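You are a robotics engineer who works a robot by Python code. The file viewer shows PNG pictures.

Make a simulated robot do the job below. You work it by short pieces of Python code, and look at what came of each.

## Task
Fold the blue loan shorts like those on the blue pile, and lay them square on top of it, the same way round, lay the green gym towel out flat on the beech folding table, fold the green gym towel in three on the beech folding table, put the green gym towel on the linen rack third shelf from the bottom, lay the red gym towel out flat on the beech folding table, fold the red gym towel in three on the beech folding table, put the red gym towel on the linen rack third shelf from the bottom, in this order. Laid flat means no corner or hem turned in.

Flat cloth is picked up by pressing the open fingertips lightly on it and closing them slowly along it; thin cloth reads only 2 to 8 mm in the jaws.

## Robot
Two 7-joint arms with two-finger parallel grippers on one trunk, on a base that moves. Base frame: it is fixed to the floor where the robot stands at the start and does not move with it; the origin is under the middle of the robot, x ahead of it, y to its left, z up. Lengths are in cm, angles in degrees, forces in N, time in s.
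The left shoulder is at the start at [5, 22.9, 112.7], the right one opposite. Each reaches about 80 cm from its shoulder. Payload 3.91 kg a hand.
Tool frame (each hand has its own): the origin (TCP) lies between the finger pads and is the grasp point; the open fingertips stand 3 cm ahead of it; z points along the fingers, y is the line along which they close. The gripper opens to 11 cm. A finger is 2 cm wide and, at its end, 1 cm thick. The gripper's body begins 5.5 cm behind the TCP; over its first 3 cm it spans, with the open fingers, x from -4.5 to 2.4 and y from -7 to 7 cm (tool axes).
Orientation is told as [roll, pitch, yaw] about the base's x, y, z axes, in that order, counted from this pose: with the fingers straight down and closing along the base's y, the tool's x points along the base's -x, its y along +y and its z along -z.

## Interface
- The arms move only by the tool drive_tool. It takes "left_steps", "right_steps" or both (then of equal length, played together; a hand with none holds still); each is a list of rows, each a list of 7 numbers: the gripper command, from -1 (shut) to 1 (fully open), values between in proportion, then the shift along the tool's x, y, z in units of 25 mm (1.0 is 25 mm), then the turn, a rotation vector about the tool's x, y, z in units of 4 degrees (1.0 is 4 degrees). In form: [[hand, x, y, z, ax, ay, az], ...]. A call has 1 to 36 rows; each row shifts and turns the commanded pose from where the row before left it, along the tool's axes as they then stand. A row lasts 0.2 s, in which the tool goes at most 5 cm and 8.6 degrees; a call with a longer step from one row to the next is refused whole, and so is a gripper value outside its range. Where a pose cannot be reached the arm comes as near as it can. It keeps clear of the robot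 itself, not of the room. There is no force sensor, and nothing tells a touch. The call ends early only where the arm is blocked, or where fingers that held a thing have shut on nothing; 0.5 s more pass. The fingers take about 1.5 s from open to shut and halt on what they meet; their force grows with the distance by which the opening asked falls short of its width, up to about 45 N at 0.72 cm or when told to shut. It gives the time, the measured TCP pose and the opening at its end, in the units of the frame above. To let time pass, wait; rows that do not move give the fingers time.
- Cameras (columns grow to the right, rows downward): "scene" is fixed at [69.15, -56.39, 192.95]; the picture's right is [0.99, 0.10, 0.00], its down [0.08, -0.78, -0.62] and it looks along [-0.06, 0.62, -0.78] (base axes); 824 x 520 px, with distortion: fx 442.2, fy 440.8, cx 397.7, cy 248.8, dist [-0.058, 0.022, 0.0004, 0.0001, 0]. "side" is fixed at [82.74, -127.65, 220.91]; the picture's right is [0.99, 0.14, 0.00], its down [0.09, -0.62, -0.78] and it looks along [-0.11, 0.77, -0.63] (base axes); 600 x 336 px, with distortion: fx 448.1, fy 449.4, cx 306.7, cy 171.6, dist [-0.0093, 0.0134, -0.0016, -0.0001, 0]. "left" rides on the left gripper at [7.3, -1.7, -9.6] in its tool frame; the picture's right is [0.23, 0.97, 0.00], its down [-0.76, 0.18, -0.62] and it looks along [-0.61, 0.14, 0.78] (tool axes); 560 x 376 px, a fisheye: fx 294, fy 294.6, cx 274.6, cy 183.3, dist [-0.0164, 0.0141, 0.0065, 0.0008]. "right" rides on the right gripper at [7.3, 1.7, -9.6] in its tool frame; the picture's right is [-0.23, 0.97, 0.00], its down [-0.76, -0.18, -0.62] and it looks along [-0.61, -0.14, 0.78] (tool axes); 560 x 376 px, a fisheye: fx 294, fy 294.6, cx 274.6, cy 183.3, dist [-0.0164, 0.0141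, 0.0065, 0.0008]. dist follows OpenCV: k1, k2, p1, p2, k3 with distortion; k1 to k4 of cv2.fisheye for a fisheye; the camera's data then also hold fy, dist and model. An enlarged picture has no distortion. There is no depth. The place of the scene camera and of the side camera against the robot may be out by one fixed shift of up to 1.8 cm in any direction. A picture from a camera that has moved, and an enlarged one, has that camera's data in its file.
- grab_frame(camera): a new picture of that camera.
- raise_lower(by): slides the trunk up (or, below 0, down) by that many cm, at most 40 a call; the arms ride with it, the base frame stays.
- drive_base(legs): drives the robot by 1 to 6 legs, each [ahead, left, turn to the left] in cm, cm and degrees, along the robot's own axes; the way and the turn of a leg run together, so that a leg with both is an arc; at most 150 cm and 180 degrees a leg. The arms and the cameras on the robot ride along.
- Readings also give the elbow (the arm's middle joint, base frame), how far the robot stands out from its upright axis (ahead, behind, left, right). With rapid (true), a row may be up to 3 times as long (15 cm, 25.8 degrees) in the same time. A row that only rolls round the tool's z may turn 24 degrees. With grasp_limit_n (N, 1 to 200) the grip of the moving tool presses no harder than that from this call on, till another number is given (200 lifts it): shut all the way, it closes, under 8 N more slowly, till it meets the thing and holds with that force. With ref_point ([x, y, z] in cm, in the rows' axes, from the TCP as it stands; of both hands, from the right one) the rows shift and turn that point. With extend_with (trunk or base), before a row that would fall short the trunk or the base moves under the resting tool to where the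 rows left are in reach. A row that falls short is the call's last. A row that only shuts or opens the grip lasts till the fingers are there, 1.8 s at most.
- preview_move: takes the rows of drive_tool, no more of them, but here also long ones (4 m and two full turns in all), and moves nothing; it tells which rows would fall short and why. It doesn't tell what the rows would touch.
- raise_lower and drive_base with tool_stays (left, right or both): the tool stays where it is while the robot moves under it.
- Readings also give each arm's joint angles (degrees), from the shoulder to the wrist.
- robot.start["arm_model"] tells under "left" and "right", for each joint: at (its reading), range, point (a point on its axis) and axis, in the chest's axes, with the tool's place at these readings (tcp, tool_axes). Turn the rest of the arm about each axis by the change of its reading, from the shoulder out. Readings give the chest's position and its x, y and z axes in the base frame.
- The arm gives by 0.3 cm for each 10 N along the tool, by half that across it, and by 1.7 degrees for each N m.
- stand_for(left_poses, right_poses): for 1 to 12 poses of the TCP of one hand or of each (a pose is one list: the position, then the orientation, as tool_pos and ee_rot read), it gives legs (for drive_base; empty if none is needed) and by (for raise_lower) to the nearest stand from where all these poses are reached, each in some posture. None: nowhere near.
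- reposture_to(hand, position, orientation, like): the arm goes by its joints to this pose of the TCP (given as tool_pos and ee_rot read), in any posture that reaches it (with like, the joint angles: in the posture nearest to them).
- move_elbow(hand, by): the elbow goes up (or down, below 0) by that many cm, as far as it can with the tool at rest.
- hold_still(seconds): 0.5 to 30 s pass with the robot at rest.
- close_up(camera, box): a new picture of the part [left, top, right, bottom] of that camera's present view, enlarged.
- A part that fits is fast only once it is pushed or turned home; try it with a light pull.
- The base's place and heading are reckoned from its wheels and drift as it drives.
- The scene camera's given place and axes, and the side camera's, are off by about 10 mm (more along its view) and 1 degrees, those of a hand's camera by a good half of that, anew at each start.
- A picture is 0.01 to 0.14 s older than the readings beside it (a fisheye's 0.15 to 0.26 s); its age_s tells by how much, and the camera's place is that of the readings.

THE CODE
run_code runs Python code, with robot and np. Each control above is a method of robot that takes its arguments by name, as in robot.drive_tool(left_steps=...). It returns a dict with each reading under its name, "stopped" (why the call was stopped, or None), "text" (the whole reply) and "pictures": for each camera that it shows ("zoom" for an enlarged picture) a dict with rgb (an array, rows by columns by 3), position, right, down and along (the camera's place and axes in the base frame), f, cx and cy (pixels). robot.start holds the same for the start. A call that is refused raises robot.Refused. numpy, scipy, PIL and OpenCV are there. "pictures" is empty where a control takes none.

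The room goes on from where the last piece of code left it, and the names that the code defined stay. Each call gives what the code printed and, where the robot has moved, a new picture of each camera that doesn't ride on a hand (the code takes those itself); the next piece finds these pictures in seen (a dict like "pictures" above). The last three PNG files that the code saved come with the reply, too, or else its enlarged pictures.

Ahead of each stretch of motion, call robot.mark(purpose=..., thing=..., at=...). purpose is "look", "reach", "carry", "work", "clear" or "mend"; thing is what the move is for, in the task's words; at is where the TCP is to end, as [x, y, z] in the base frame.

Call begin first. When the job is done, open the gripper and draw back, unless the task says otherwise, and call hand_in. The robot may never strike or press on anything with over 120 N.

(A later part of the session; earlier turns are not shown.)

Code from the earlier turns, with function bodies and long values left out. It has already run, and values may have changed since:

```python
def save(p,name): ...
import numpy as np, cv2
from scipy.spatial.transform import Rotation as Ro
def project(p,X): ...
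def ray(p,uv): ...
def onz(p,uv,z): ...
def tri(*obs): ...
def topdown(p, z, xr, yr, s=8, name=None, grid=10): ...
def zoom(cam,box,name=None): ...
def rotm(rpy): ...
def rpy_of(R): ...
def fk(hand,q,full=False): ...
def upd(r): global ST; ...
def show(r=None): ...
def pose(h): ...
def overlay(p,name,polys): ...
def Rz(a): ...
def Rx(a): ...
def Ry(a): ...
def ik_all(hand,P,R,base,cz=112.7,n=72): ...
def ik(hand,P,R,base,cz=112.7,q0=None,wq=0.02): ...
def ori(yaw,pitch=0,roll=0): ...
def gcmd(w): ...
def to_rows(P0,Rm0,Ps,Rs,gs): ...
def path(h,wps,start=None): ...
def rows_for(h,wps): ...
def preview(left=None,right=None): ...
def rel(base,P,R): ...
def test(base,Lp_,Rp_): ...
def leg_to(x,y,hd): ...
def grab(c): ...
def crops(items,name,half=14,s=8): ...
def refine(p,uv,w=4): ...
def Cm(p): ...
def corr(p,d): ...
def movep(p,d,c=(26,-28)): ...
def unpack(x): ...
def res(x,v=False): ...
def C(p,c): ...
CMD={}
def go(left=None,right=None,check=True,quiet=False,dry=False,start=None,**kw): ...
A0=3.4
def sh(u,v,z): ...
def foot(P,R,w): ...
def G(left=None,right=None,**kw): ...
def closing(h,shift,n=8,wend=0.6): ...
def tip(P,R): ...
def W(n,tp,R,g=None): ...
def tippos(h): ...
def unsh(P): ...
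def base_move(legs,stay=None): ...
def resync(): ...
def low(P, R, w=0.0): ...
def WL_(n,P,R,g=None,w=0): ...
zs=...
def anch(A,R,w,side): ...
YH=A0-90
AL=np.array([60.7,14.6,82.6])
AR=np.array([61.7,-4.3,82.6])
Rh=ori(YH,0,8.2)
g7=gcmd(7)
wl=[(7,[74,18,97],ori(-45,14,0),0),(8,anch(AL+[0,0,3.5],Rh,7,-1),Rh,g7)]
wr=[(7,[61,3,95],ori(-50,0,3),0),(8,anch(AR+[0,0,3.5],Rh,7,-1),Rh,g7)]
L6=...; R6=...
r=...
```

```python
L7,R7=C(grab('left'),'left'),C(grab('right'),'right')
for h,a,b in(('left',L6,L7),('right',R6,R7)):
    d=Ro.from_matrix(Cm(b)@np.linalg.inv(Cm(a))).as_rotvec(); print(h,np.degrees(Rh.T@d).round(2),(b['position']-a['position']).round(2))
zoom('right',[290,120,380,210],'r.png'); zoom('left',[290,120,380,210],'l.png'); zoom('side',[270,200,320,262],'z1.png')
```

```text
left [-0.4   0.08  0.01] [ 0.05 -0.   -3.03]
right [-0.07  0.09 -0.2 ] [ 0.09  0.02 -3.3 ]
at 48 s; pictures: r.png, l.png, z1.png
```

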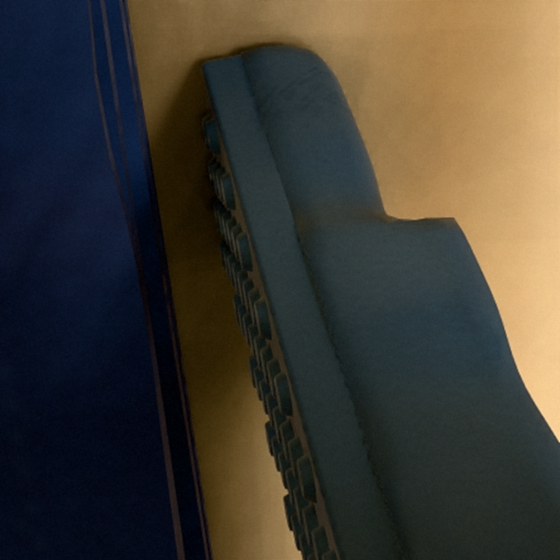

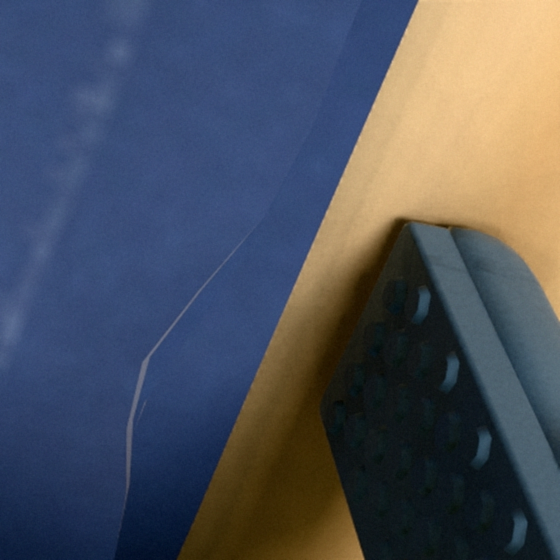

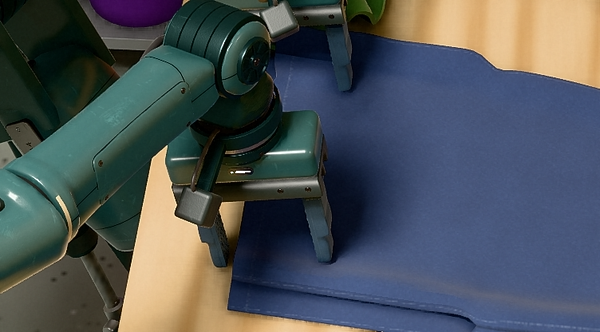

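```python
TL_,TR_=81.95,81.68
def gather(A,yaw,pitch,side,h,w0,w1=1.4,n=12,tmax=17):
    out=[]
    for w in np.linspace(w0,w1,n+1):
        t=min(np.degrees(np.arcsin(h/(w+.4))),tmax); R=ori(yaw,pitch,-side*t)
        out.append((1,anch(A,R,w,side),R,gcmd(w)))
    out[0]=(2,)+out[0][1:]
    return out+[(1,None,None,-1)]
AL[2]=TL_+.75-.25; AR[2]=TR_+.75-.25
robot.mark(purpose='reach',thing='blue loan shorts',at=list(AL+[-1,0,3]))
r=G(gather(AL,YH,0,-1,.75,7),gather(AR,YH,0,-1,.75,7))
zoom('left',[140,60,420,240],'l.png'); zoom('right',[140,60,420,240],'r.png'); zoom('side',[260,190,340,275],'z1.png')
```

```text
left 15 rows, max step 0.2 cm 2.4 deg
right 15 rows, max step 0.2 cm 2.4 deg
left at [59.11 14.34 85.39] err [-0.05 -0.17  0.28] ang 0.5 w 0.68 q [104.9, 23.2, -125.9, 136.4, -114.1, 73.6, 55.4]
right at [60.17 -4.33 84.98] err [0.01 0.06 0.14] ang 0.4 w 0.87 q [75.7, 31.0, -93.8, 118.4, -121.2, 77.9, 151.7]
at 56 s; pictures: scene, side, l.png, r.png, z1.png
```

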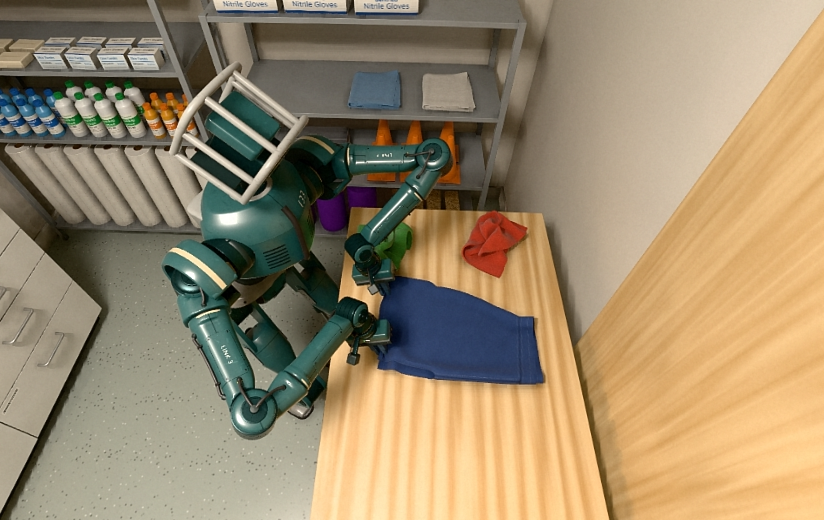

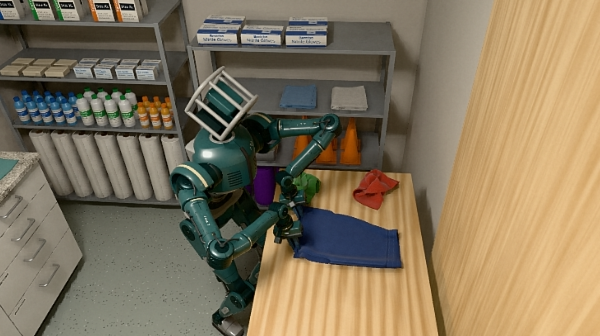

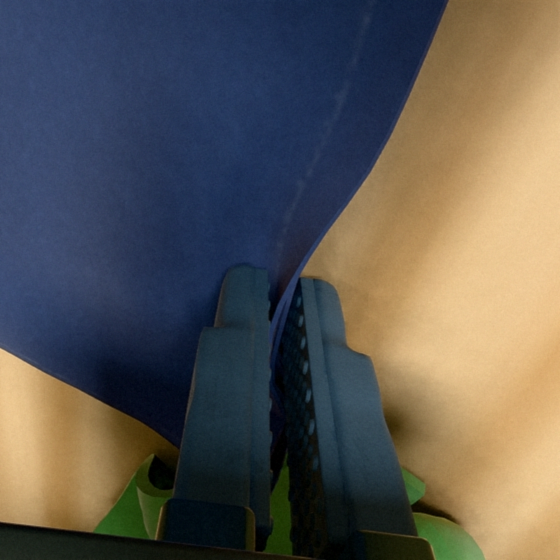

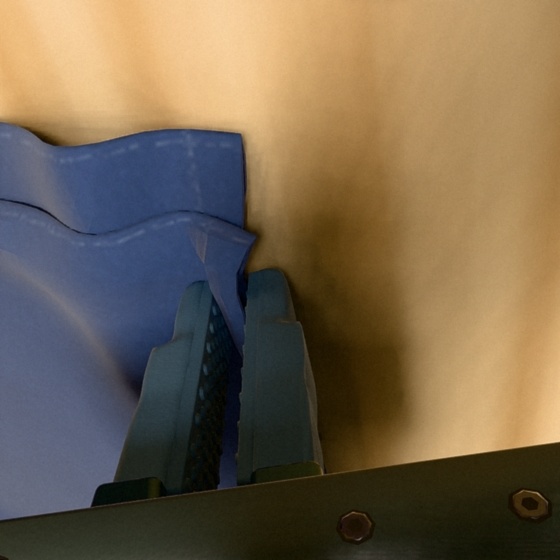

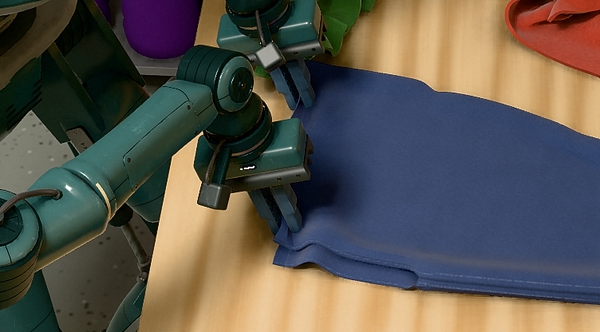

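```python
zoom('right',[215,90,305,190],'r.png'); zoom('left',[240,110,330,220],'l.png'); zoom('scene',[350,320,440,385],'z1.png')
```

```text
at 56 s; pictures: r.png, l.png, z1.png
```

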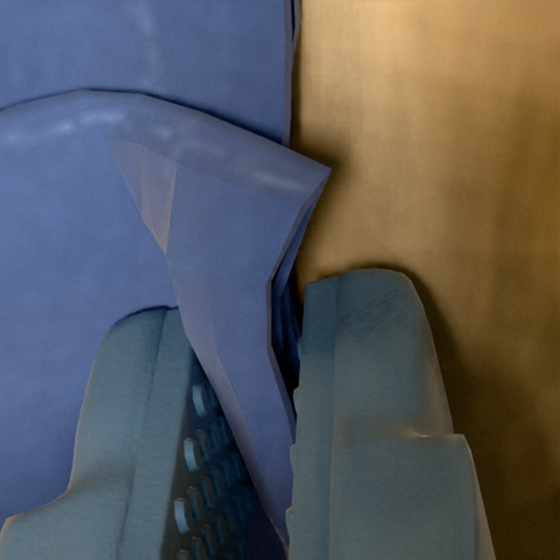

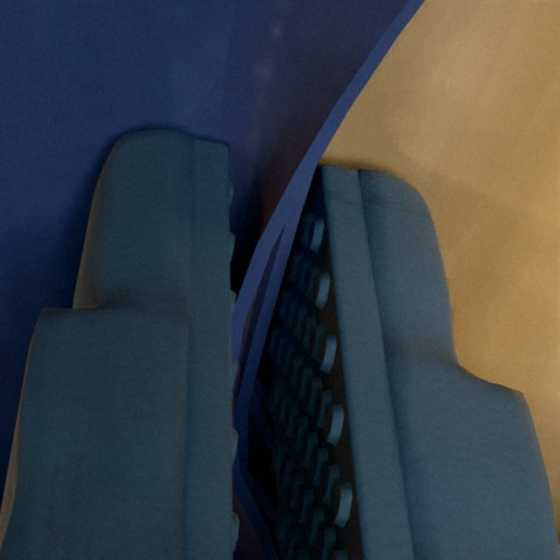

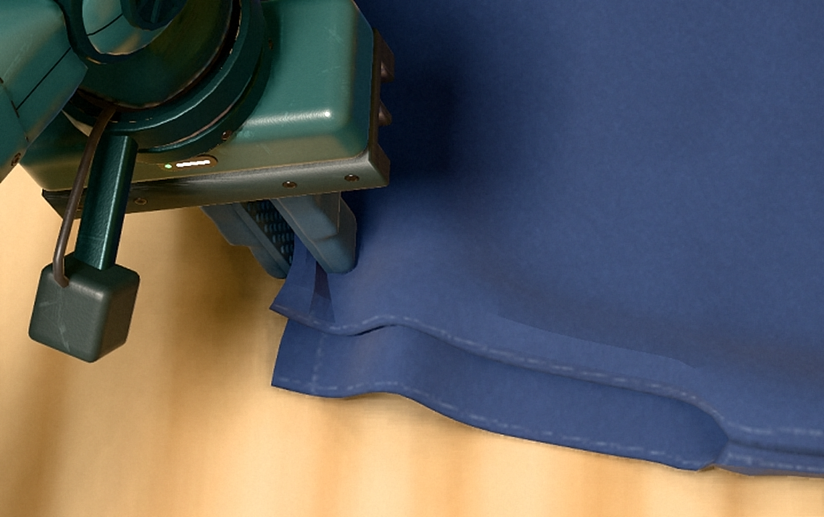

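```python
tl,tr=tippos('left'),tippos('right'); print(tl,tr)
Rq=ori(YH,0,17)
robot.mark(purpose='carry',thing='blue loan shorts',at=list(tr+[1,0,10]))
r=G([W(5,tl+[1.5,0,8],Rq)],[W(5,tr+[1.5,0,8],Rq)])
save(grab('left'),'l.png'); save(grab('right'),'r.png'); zoom('side',[260,180,360,280],'z1.png')
```

```text
[60.03176495 14.56029952 82.24533981] [61.03176495 -4.33970048 81.97533981]
left 5 rows, max step 1.6 cm 0.0 deg
right 5 rows, max step 1.6 cm 0.0 deg
left at [60.62 14.41 93.1 ] err [-0.04 -0.1  -0.01] ang 0.3 w 0.49 q [116.3, 30.1, -117.6, 138.1, -97.6, 75.8, 44.4]
right at [61.65 -4.32 92.84] err [-0.01  0.07 -0.  ] ang 0.3 w 0.82 q [84.5, 29.8, -87.2, 117.9, -108.8, 83.8, 149.8]
at 58 s; pictures: scene, side, l.png, r.png, z1.png
```

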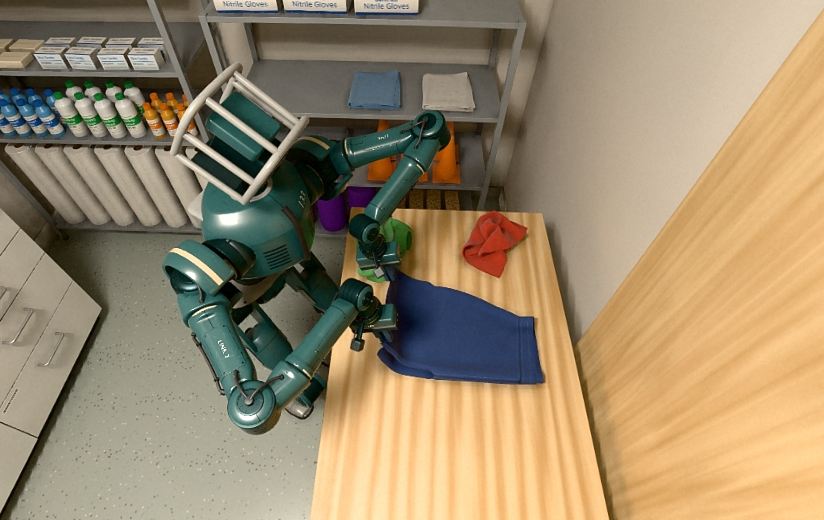

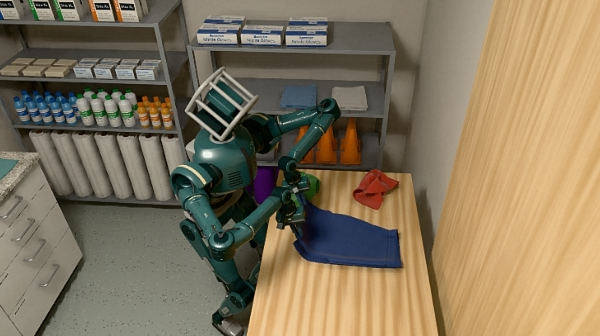

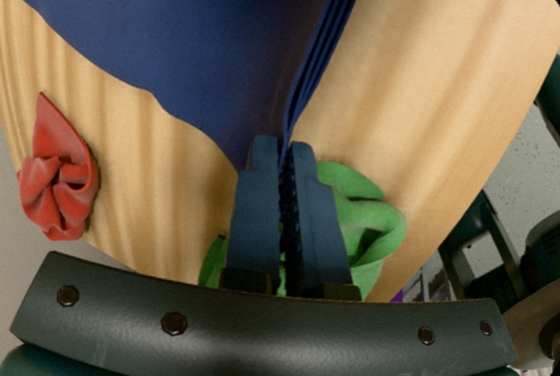

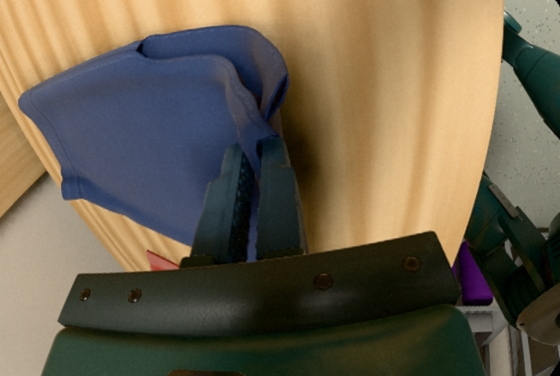

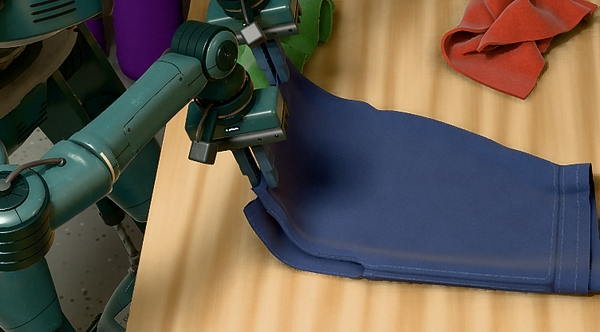

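```python
zr8=C(zoom('right',[190,10,330,170],'r.png'),'right'); zs8=C(zoom('scene',[355,300,445,390],'z1.png'),'scene'); zl8=C(zoom('left',[230,0,400,170],'l.png'),'left')
sd8=C(zoom('side',[275,205,335,275]),'side')
```

```text
at 58 s; pictures: r.png, z1.png, l.png
```

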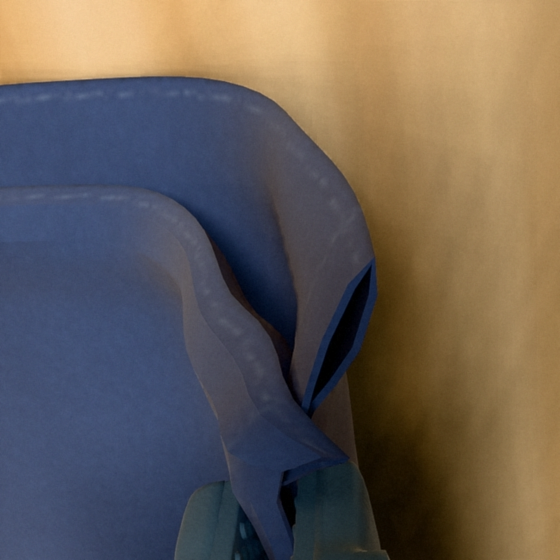

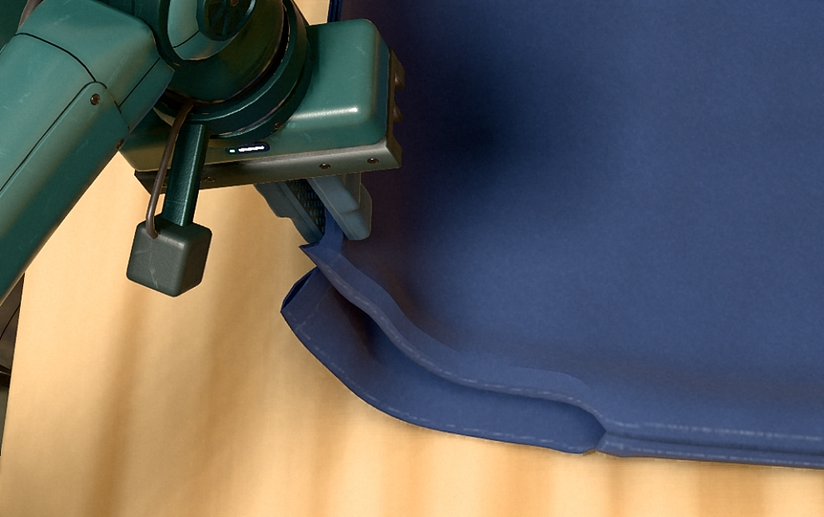

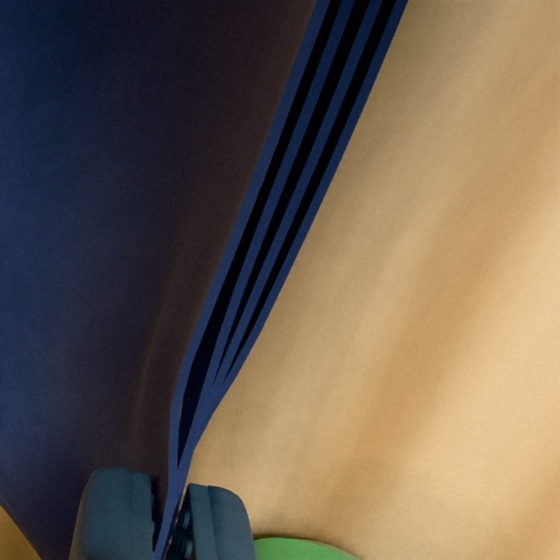

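```python
print(tri((zr8,(374,260)),(zs8,(281,312))),tri((zr8,(349,460)),(zs8,(300,246))),tri((zr8,(308,414)),(zs8,(315,269))),tippos('right'))
L8=C(grab('left'),'left'); zoom('left',[200,0,420,220],'l.png')
```

```text
(array([60.4 , -8.7 , 89.49]), [0.04, 0.04]) (array([60.92, -6.02, 90.47]), [0.0, 0.0]) (array([61.65, -6.67, 89.97]), [0.12, 0.12]) [62.53176495 -4.33970048 89.97533981]
at 58 s; pictures: l.png
```

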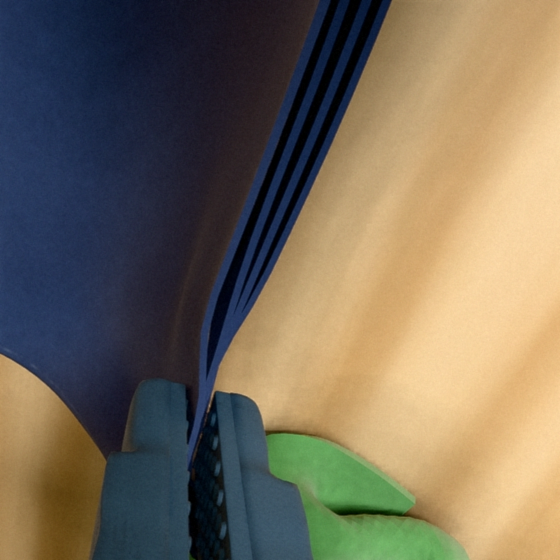

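```python
S2=(32,-24,20); PA=4.4
def relW(n,base,tp,R,g=None):
    p,Rr=rel(base,tp,R); return W(n,p,Rr,g)
eL=relW(8,S2,[69.3,-8.5,130.5],ori(PA,12,-35)); eR=relW(8,S2,[88.0,-7.1,130.5],ori(PA,12,48))
tl,tr=tippos('left'),tippos('right'); print(eL[1],eR[1])
def bar(c,ang,z,half=9.4):
    d=np.array([np.cos(np.radians(ang)),np.sin(np.radians(ang))]); return np.r_[np.array(c)-d*half,z],np.r_[np.array(c)+d*half,z]
a1,b1=bar([66,3],YH+3,107); a2,b2=bar([69.5,-2],YH+18,122)
wl=[W(7,a1,ori(YH+3,3,8)),W(7,a2,ori(YH+18,8,-15)),eL]
wr=[W(7,b1,ori(YH+3,3,25)),W(7,b2,ori(YH+18,8,40)),eR]
robot.mark(purpose='carry',thing='blue loan shorts',at=list(eR[1]))
r=G(wl,wr)
if r: save(grab('left'),'l.png'); save(grab('right'),'r.png'); zoom('side',[250,110,430,290],'z1.png')
```

```text
[ 64.40496193   2.66703807 132.90375482] [ 76.17150274 -12.5850706  132.46352549]
left 22 rows, max step 2.6 cm 4.0 deg
right 22 rows, max step 2.6 cm 3.9 deg
left at [ 64.41   2.63 132.88] err [ 0.01 -0.04 -0.02] ang 0.4 w 0.49 q [136.8, 28.2, -92.6, 76.2, -32.8, 85.0, 41.2]
right at [ 76.22 -12.52 132.34] err [ 0.05  0.07 -0.12] ang 0.2 w 0.78 q [110.5, 17.1, -55.7, 52.9, -79.4, 87.7, 56.1]
at 63 s; pictures: scene, side, l.png, r.png, z1.png
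```

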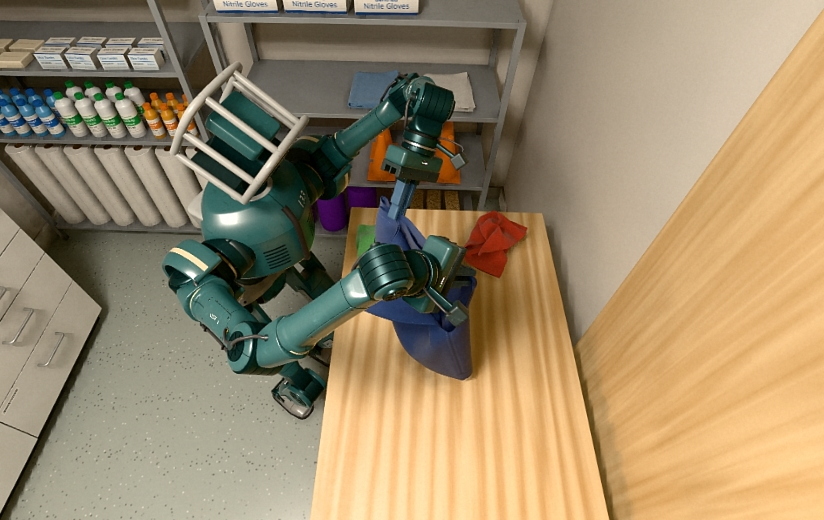

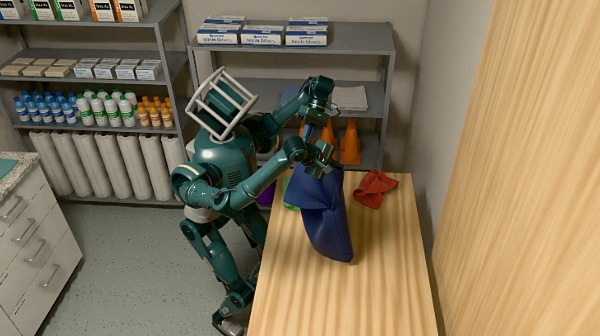

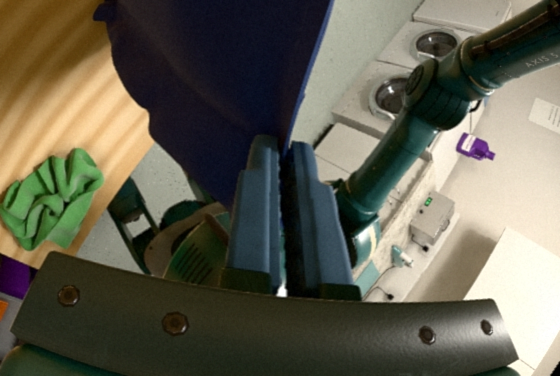

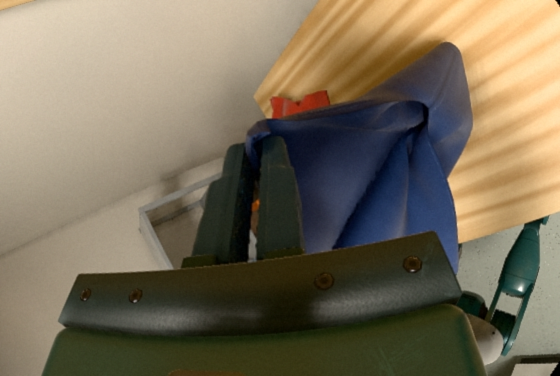

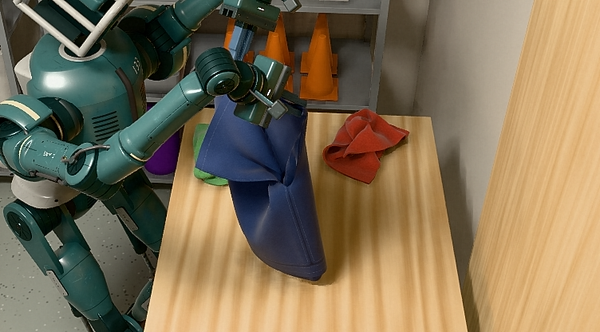

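```python
zs9=C(zoom('scene',[345,190,505,390],'z1.png'),'scene'); sd9=C(zoom('side',[285,140,365,270],'z2.png'),'side'); zr9=C(zoom('right',[230,20,490,280],'r.png'),'right')
L9=C(grab('left'),'left'); R9=C(grab('right'),'right')
```

```text
at 66 s; pictures: z1.png, z2.png, r.png
```

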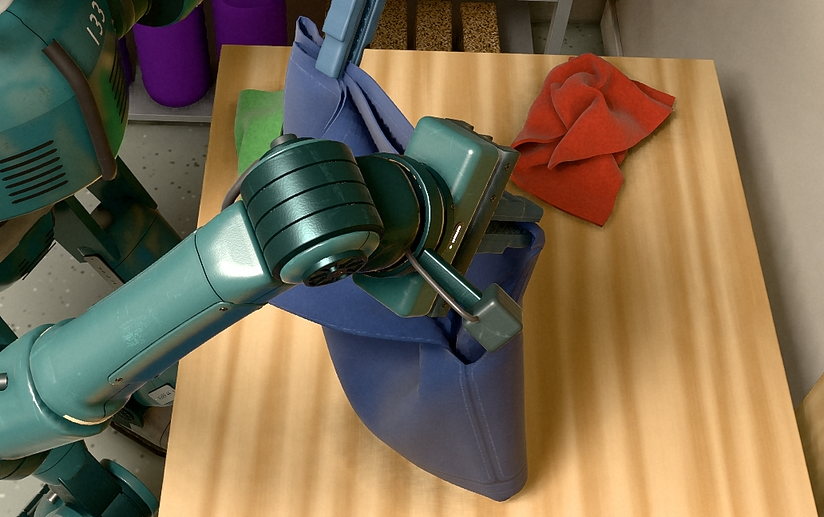

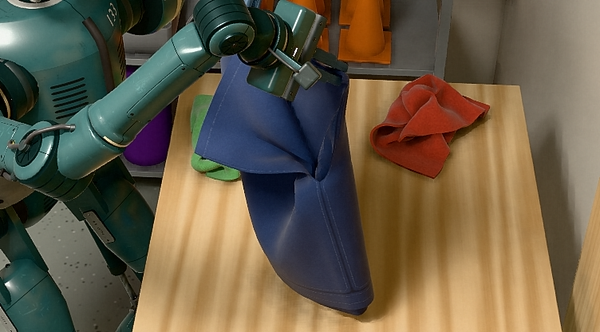

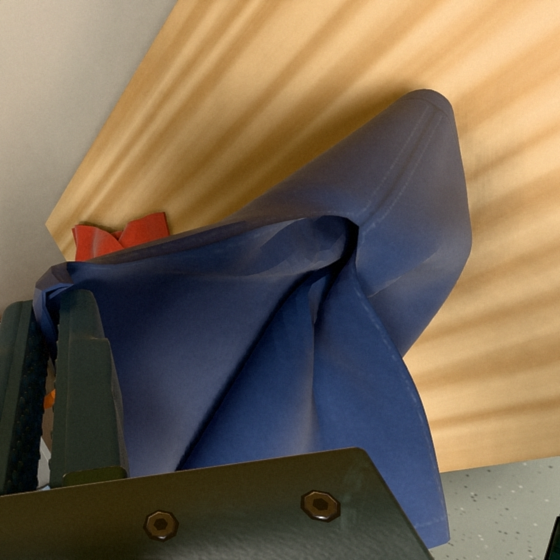

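```python
print('B',tri((sd9,(194,153)),(zr9,(449,543))))
print('C',tri((sd9,(318,178)),(zr9,(357,228)),(zs9,(466,364))))
print('Wc',tri((sd9,(360,315)),(zr9,(425,89)),(zs9,(503,500))))
print(tippos('left'),tippos('right')); show()
zoom('left',[60,0,360,230],'l.png')
```

```text
B (array([ 57.33,  -7.68, 111.13]), [0.0, 0.0])
C (array([ 75.75, -13.16, 113.56]), [0.18, 0.51, 0.35])
Wc (array([ 83.04, -11.38,  84.17]), [0.37, 1.67, 1.33])
[ 63.67881873   1.02549038 130.5       ] [ 77.93427939 -11.15777031 130.5       ]
   time 62.4
   left_tool_pos [64.41, 2.63, 132.88]
   left_ee_rot [35.4, 11.9, 139.6]
   left_grip_width 0.49
   left_joint angles [136.8, 28.2, -92.6, 76.2, -32.8, 85.0, 41.2]
   right_tool_pos [76.22, -12.52, 132.34]
   right_ee_rot [-47.8, 12.0, 139.7]
   right_grip_width 0.78
   right_joint angles [110.5, 17.1, -55.7, 52.9, -79.4, 87.7, 56.1]
   robot x, y, heading [26.29, 16.31, -24.8]
   chest position [26.45, 16.56, 112.69]
at 69 s; pictures: l.png
```

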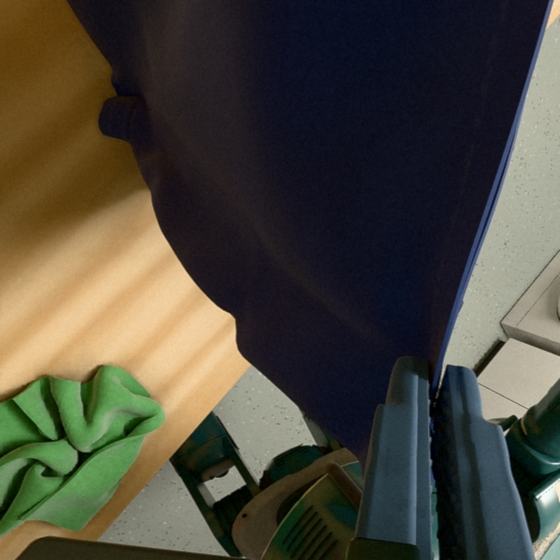

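```python
robot.mark(purpose='carry',thing='blue loan shorts',at=[86,-5,132])
r=base_move([leg_to(32.5,-20,20)])
print(tippos('left'),tippos('right'))
zs9=C(zoom('scene',[345,190,565,410],'z1.png'),'scene'); sd9=C(zoom('side',[285,130,405,280],'z2.png'),'side'); save(grab('right'),'r.png')
```

```text
base [32.35, -19.3, 20.3] stopped None t 72.7 L [69.08, -2.19, 132.86] R [88.14, -4.51, 132.41] 0.49 0.74
[ 69.72911047  -3.88034033 130.46805411] [ 88.37437327  -2.2572933  130.44267143]
at 73 s; pictures: scene, side, z1.png, z2.png, r.png
```

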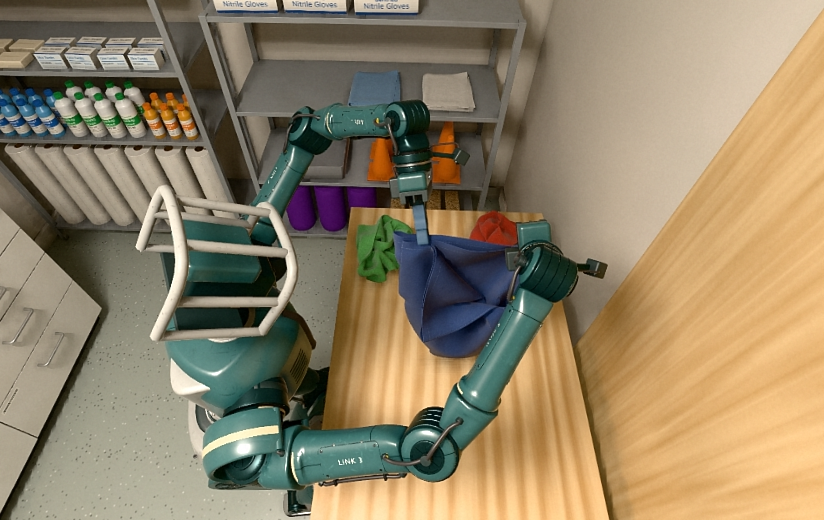

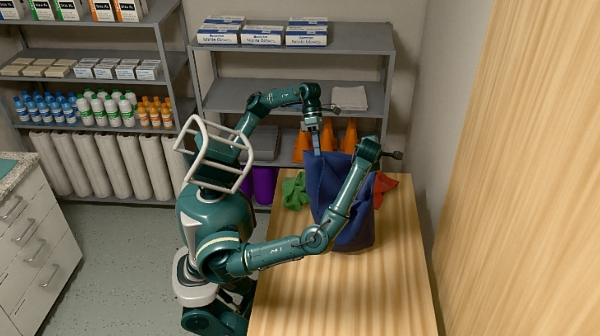

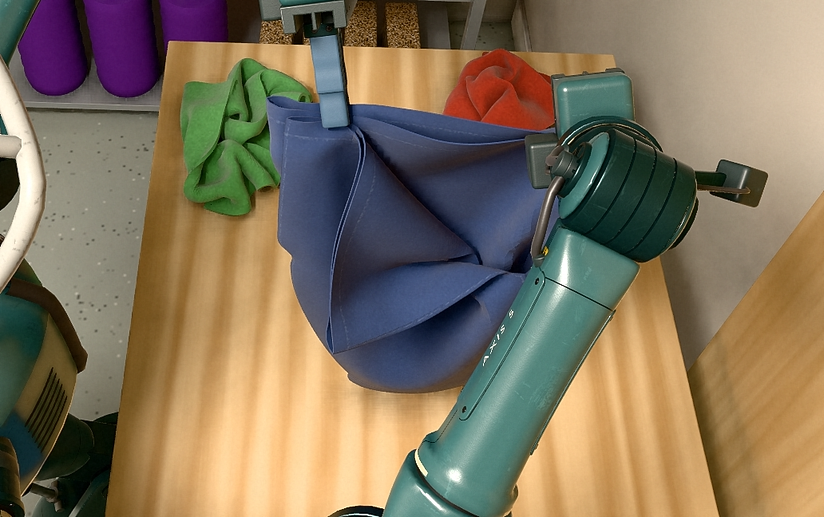

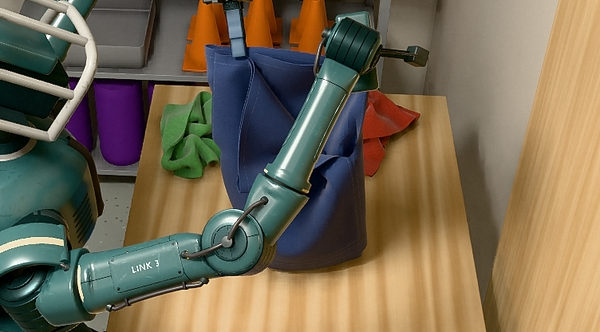

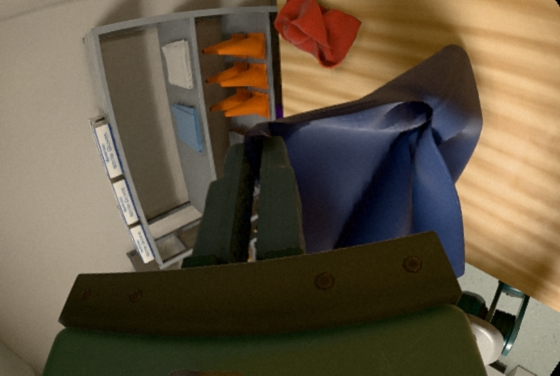

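```python
R10=C(grab('right'),'right'); S10=dict(seen)
tl,tr=tippos('left'),tippos('right')
d=Rz(PA)@np.array([0,-1,0.])
wl=[W(4,tl+d*4+[0,0,-4],ori(PA,12,-35)),W(7,tl+d*20+[0,0,-18.5],ori(PA,12,-35)),W(6,tl+d*29.5+[0,0,-28],ori(PA,10,-35))]
wr=[W(4,tr+d*4+[0,0,-4],ori(PA,12,45)),W(7,tr+d*20+[0,0,-18.5],ori(PA,10,32)),W(6,tr+d*29.5+[0,0,-28],ori(PA,6,22))]
robot.mark(purpose='carry',thing='blue loan shorts',at=list(wr[-1][1]))
r=G(wl,wr)
if r: zs9=C(zoom('scene',[345,300,585,520],'z1.png'),'scene'); save(grab('left'),'l.png'); save(grab('right'),'r.png')
```

```text
left 17 rows, max step 3.5 cm 0.3 deg
right 17 rows, max step 3.4 cm 1.9 deg
left at [ 71.4  -31.65 104.93] err [-0.03 -0.04  0.04] ang 0.2 w 0.49 q [124.8, -11.6, -107.3, 88.3, -48.7, 34.2, 66.0]
right at [ 90.45 -32.91 105.19] err [ 0.02 -0.1  -0.02] ang 0.3 w 0.74 q [81.7, 63.5, -60.2, 92.1, -81.2, 92.9, 44.1]
at 79 s; pictures: scene, side, z1.png, l.png, r.png
```

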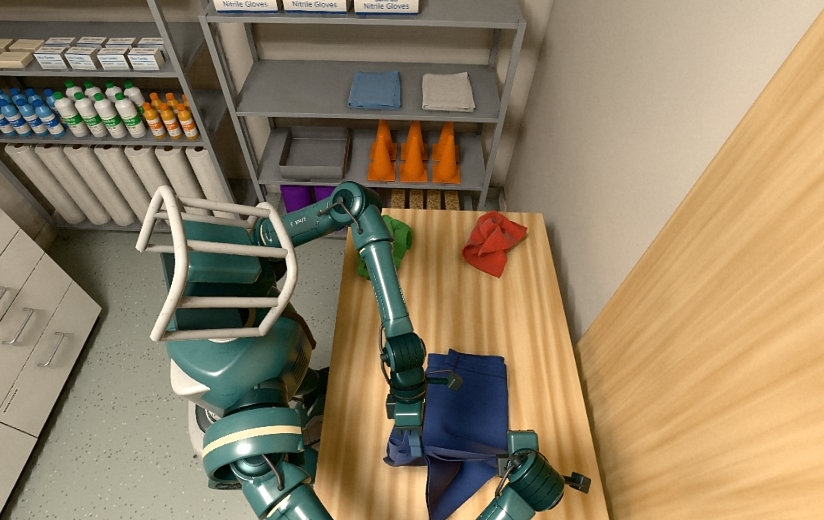

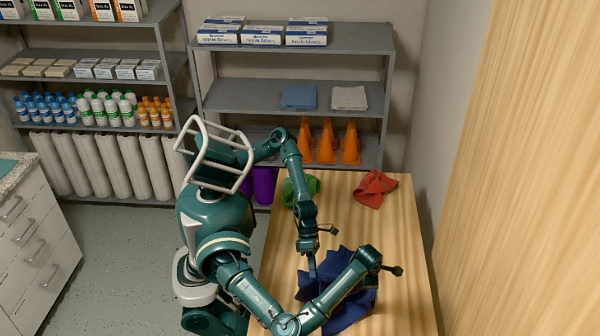

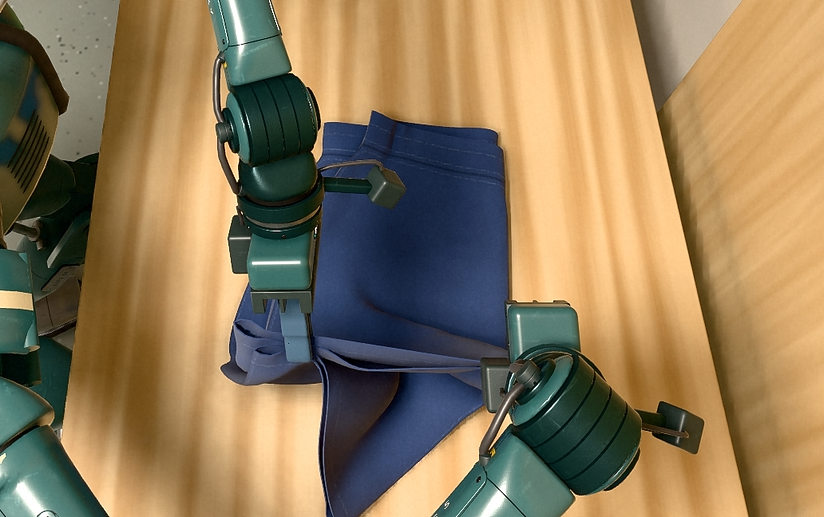

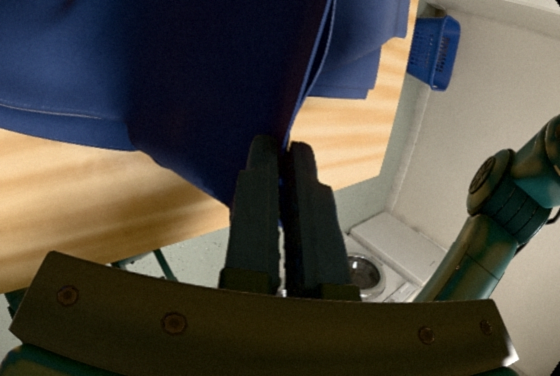

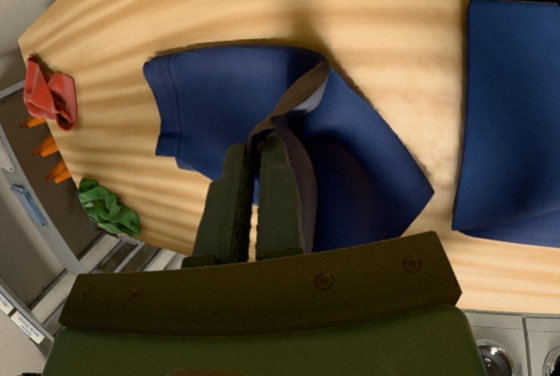

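```python
R11=C(grab('right'),'right'); zr11=C(zoom('right',[130,20,470,250],'r.png'),'right'); L11=C(grab('left'),'left'); sc11=C(seen['scene'],'scene')
print('B',tri((R11,(434,192)),(zs9,(335,530))),onz(R11,(434,192),82))
print('C',onz(R11,(331,68),83)); print('waist centre',onz(R11,(147,62),83),onz(zs9,(497,133),83),'outer top',onz(R11,(156,155),84),onz(zs9,(372,111),84),'outer bottom',onz(zs9,(324,123),82.3))
print('pile',onz(R11,[(468,2),(453,229)],84))
_=topdown(R11,82.3,(60,110),(-60,10),s=12,name='a.png',grid=5)
```

```text
B (array([ 76.54, -44.28,  82.91]), [0.13, 0.13]) [[ 75.96589695 -44.57286875  82.        ]]
C [[ 90.90783434 -31.16609545  83.        ]]
waist centre [[93.33065237 -3.9989162  83.        ]] [[93.37004448 -3.4589564  83.        ]] outer top [[77.34763995 -0.91017778 84.        ]] [[78.7719803  -2.65179635 84.        ]] outer bottom [[73.356539   -3.92119801 82.3       ]]
pile [[ 98.88438053 -45.09877569  84.        ]
 [ 72.00063311 -48.14961173  84.        ]]
at 79 s; pictures: r.png, a.png
```

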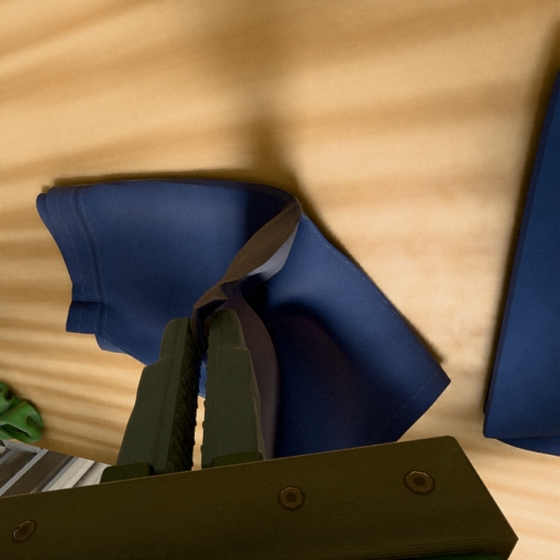

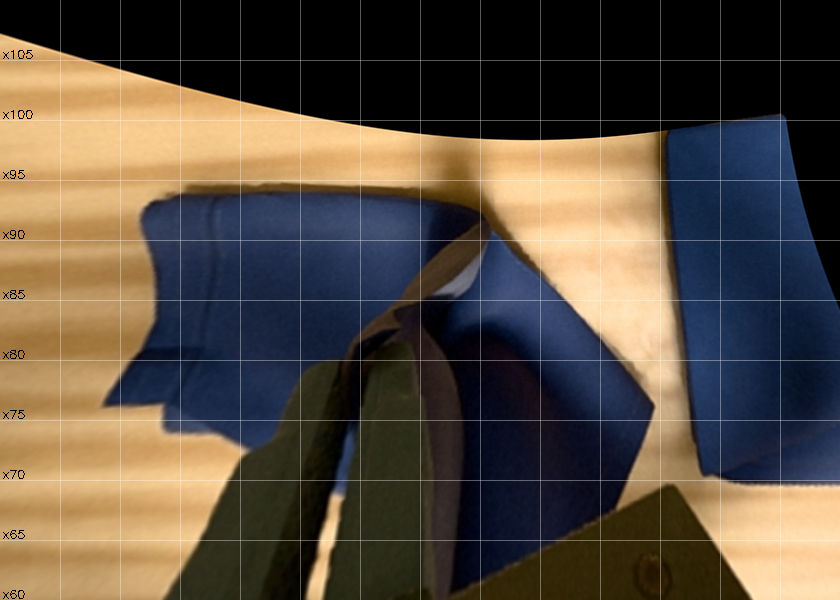

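```python
wr=[W(5,[86.8,-40.5,96],ori(-12,4,38)),W(5,[81.5,-41.5,89.3],ori(-32,0,48)),W(2,[81.2,-42,89.6],ori(-32,0,48),gcmd(3)),W(3,[79.5,-45,92.5],ori(-34,0,40),gcmd(5)),W(5,[80,-44,94],ori(-45,0,8),gcmd(5.5))]
tl=tippos('left')
wl=[W(10,tl+[0,-1,-1],CMD['left'][1]),W(10,tl+[-1,-1.5,-3.5],CMD['left'][1])]
robot.mark(purpose='mend',thing='blue loan shorts',at=list(wr[-1][1]))
r=G(wl,wr)
if r: zs12=C(zoom('scene',[370,380,540,520],'z1.png'),'scene'); R12=grab('right'); save(R12,'r.png'); R12=C(R12,'right'); save(grab('left'),'l.png')
```

```text
left 20 rows, max step 0.4 cm 0.0 deg
right 20 rows, max step 3.1 cm 6.8 deg
left at [ 70.36 -33.17 101.46] err [-0.07 -0.06  0.07] ang 0.2 w 0.49 q [124.3, -15.7, -110.9, 89.6, -50.7, 28.2, 69.5]
right at [ 79.68 -44.35  96.93] err [-0.02 -0.05 -0.04] ang 0.1 w 5.6 q [34.8, 92.3, -30.0, 120.8, -86.7, 85.3, 94.9]
at 84 s; pictures: scene, side, z1.png, r.png, l.png
```

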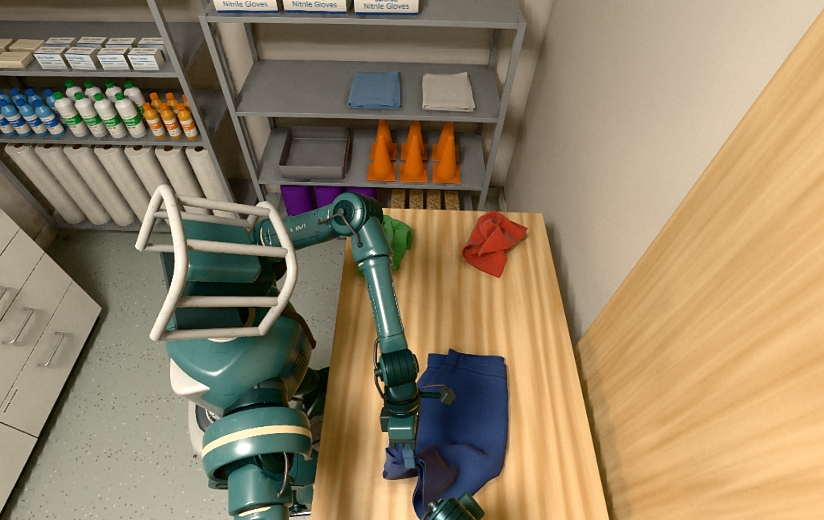

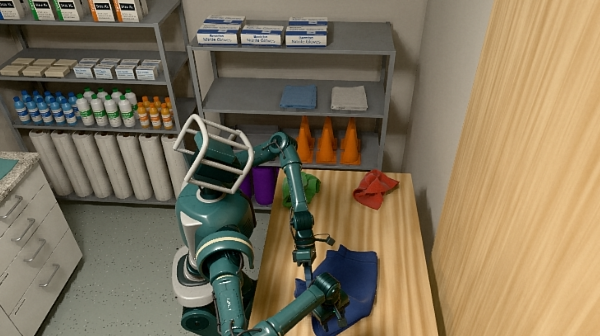

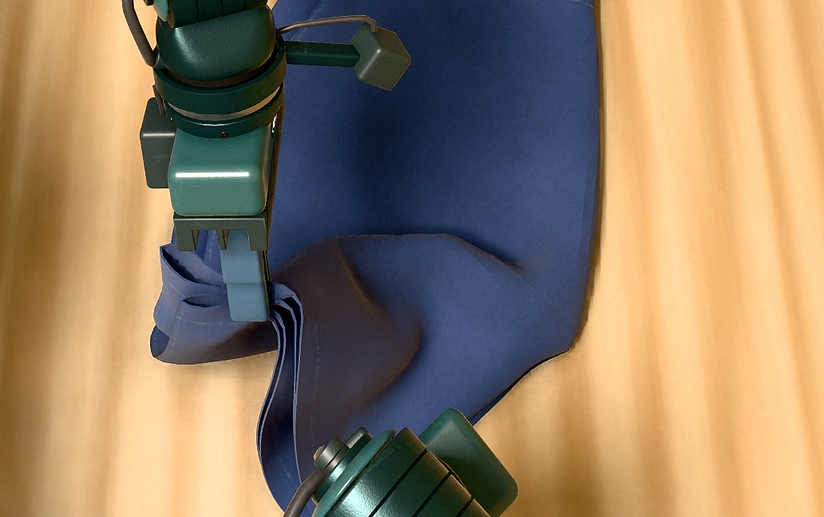

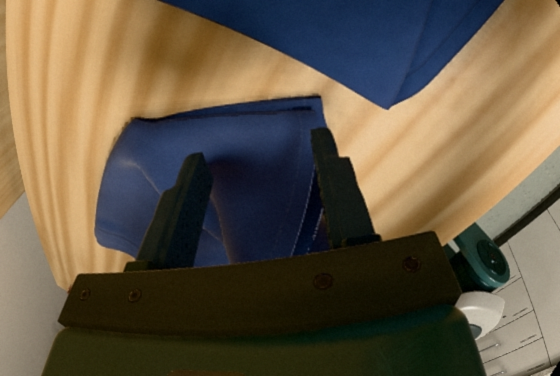

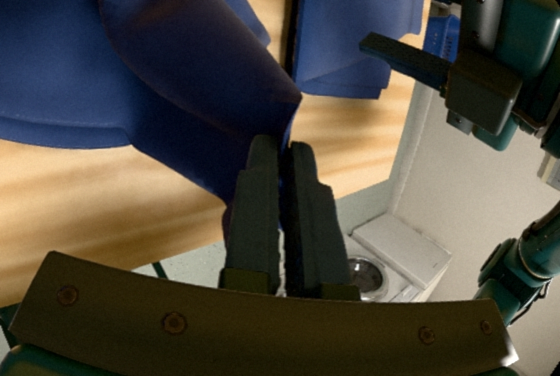

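```python
zr12=C(zoom('right',[230,70,400,240],'r.png'),'right'); sd12=C(zoom('side',[295,280,365,336],'z1.png'),'side')
_=topdown(R12,82.3,(60,100),(-55,-20),s=18,name='a.png',grid=5)
print(onz(R12,(320,96),82.1),onz(R12,(310,108),83),onz(R12,(137,118),82.5))
```

```text
[[ 76.58212086 -44.69449802  82.1       ]] [[ 76.82184254 -43.56766948  83.        ]] [[ 90.84930296 -32.49313646  82.5       ]]
at 84 s; pictures: r.png, z1.png, a.png
```

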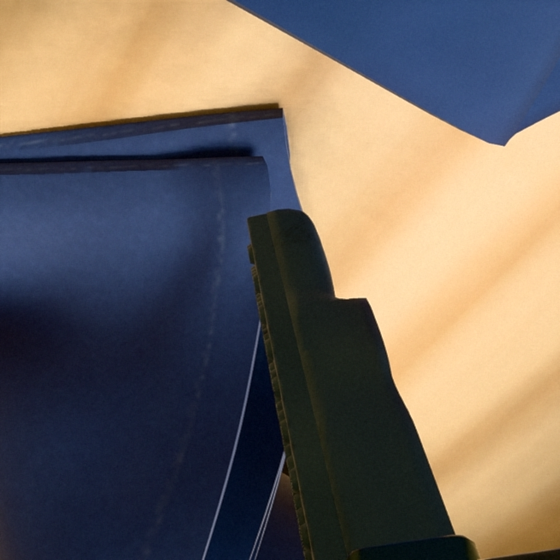

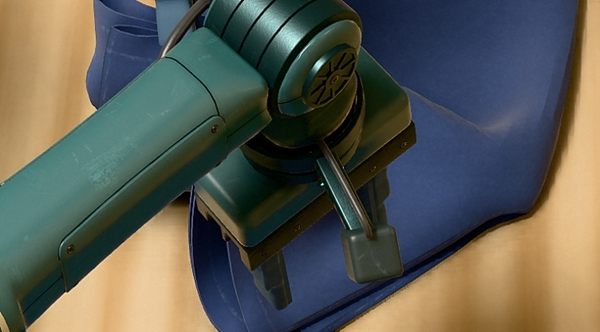

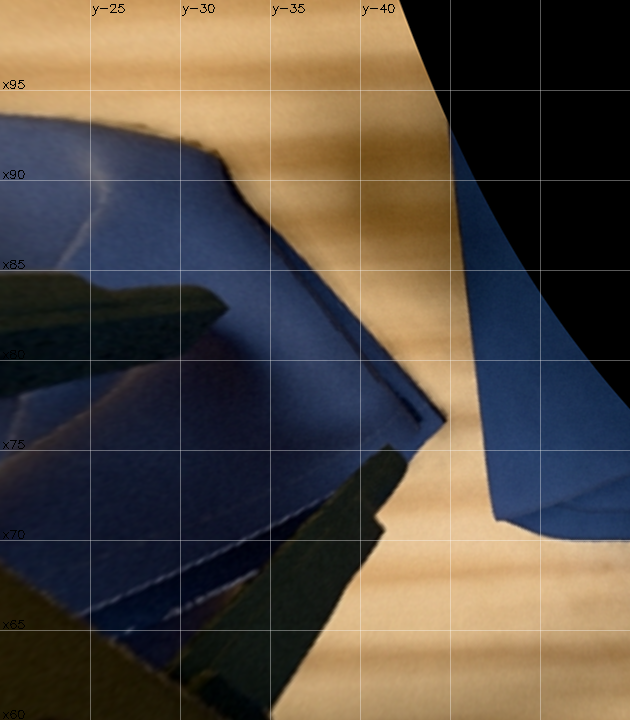

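```python
def curve_tri(pa,pts,pb,poly):
    poly=np.array(poly,float); t=np.linspace(0,len(poly)-1,200); S=np.stack([np.interp(t,range(len(poly)),poly[:,i]) for i in(0,1)],1)
    Db=ray(pb,S)
    for uv in pts:
        da=ray(pa,uv)[0]; n=np.cross(da,Db); d=np.abs(n@(pb['position']-pa['position']))/np.linalg.norm(n,axis=1); i=d.argmin()
        print(uv,S[i].round(0),tri((pa,uv),(pb,S[i])))
curve_tri(zr12,[(284,110),(290,165),(300,205),(283,455),(250,558)],sd12,[(189,200),(189,240),(192,272),(200,297),(212,320),(228,336),(240,345)])
curve_tri(zr12,[(300,205),(283,455),(250,558)],zs12,[(279,330),(272,375),(262,410),(257,440),(259,470),(268,497),(278,517)])
print(tippos('left'))
```

```text
(284, 110) [240. 345.] (array([ 75.84, -44.27,  82.34]), [0.84, 0.84])
(290, 165) [240. 345.] (array([ 75.21, -43.42,  81.92]), [0.05, 0.05])
(300, 205) [223. 331.] (array([ 74.11, -42.51,  81.71]), [0.0, 0.0])
(283, 455) [189. 205.] (array([ 71.6 , -38.6 ,  87.98]), [0.01, 0.01])
(250, 558) [189. 200.] (array([ 72.37, -39.84,  92.11]), [1.11, 1.11])
(300, 205) [260. 474.] (array([ 72.36, -40.38,  76.67]), [0.0, 0.0])
(283, 455) [261. 415.] (array([ 71.85, -38.92,  88.4 ]), [0.0, 0.0])
(250, 558) [269. 386.] (array([ 72.1 , -37.92,  91.59]), [0.01, 0.01])
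[ 70.9923218  -34.79339652  98.96805411]
at 84 s; pictures: none, as the robot has not moved
```

```python
ul=np.array([.76,.65,0]); Rs=ori(-49.5,-20,48); T=np.array([73.3,-41.2,84.6])+4*ul
tl=tippos('left')
wr=[W(5,T-6.5*ul+[0,0,5],ori(-48,-10,30),gcmd(5.5)),W(4,T-7*ul+[0,0,.6],Rs,gcmd(5.5))]
robot.mark(purpose='mend',thing='blue loan shorts',at=list(tip(T,Rs)))
r=G([W(9,tl+[0,0,1.6],CMD['left'][1])],wr)
if r:
    zr13=C(zoom('right',[160,60,400,260]),'right'); overlay(zr13,'r.png',foot(tip(T,Rs),Rs,5.5)); sd13=C(zoom('side',[290,275,360,336],'z1.png'),'side'); zs13=C(zoom('scene',[370,420,490,520],'z2.png'),'scene')
```

```text
left 9 rows, max step 0.2 cm 0.0 deg
right 9 rows, max step 2.8 cm 5.2 deg
left at [ 70.36 -33.13 103.03] err [-0.07 -0.02  0.04] ang 0.2 w 0.49 q [125.3, -14.7, -109.0, 89.2, -49.7, 30.6, 69.0]
right at [ 69.77 -45.12  87.07] err [-0.   -0.   -0.02] ang 0.2 w 5.6 q [75.6, 123.7, -115.0, 132.2, -45.9, 20.9, 36.5]
at 86 s; pictures: scene, side, r.png, z1.png, z2.png
```

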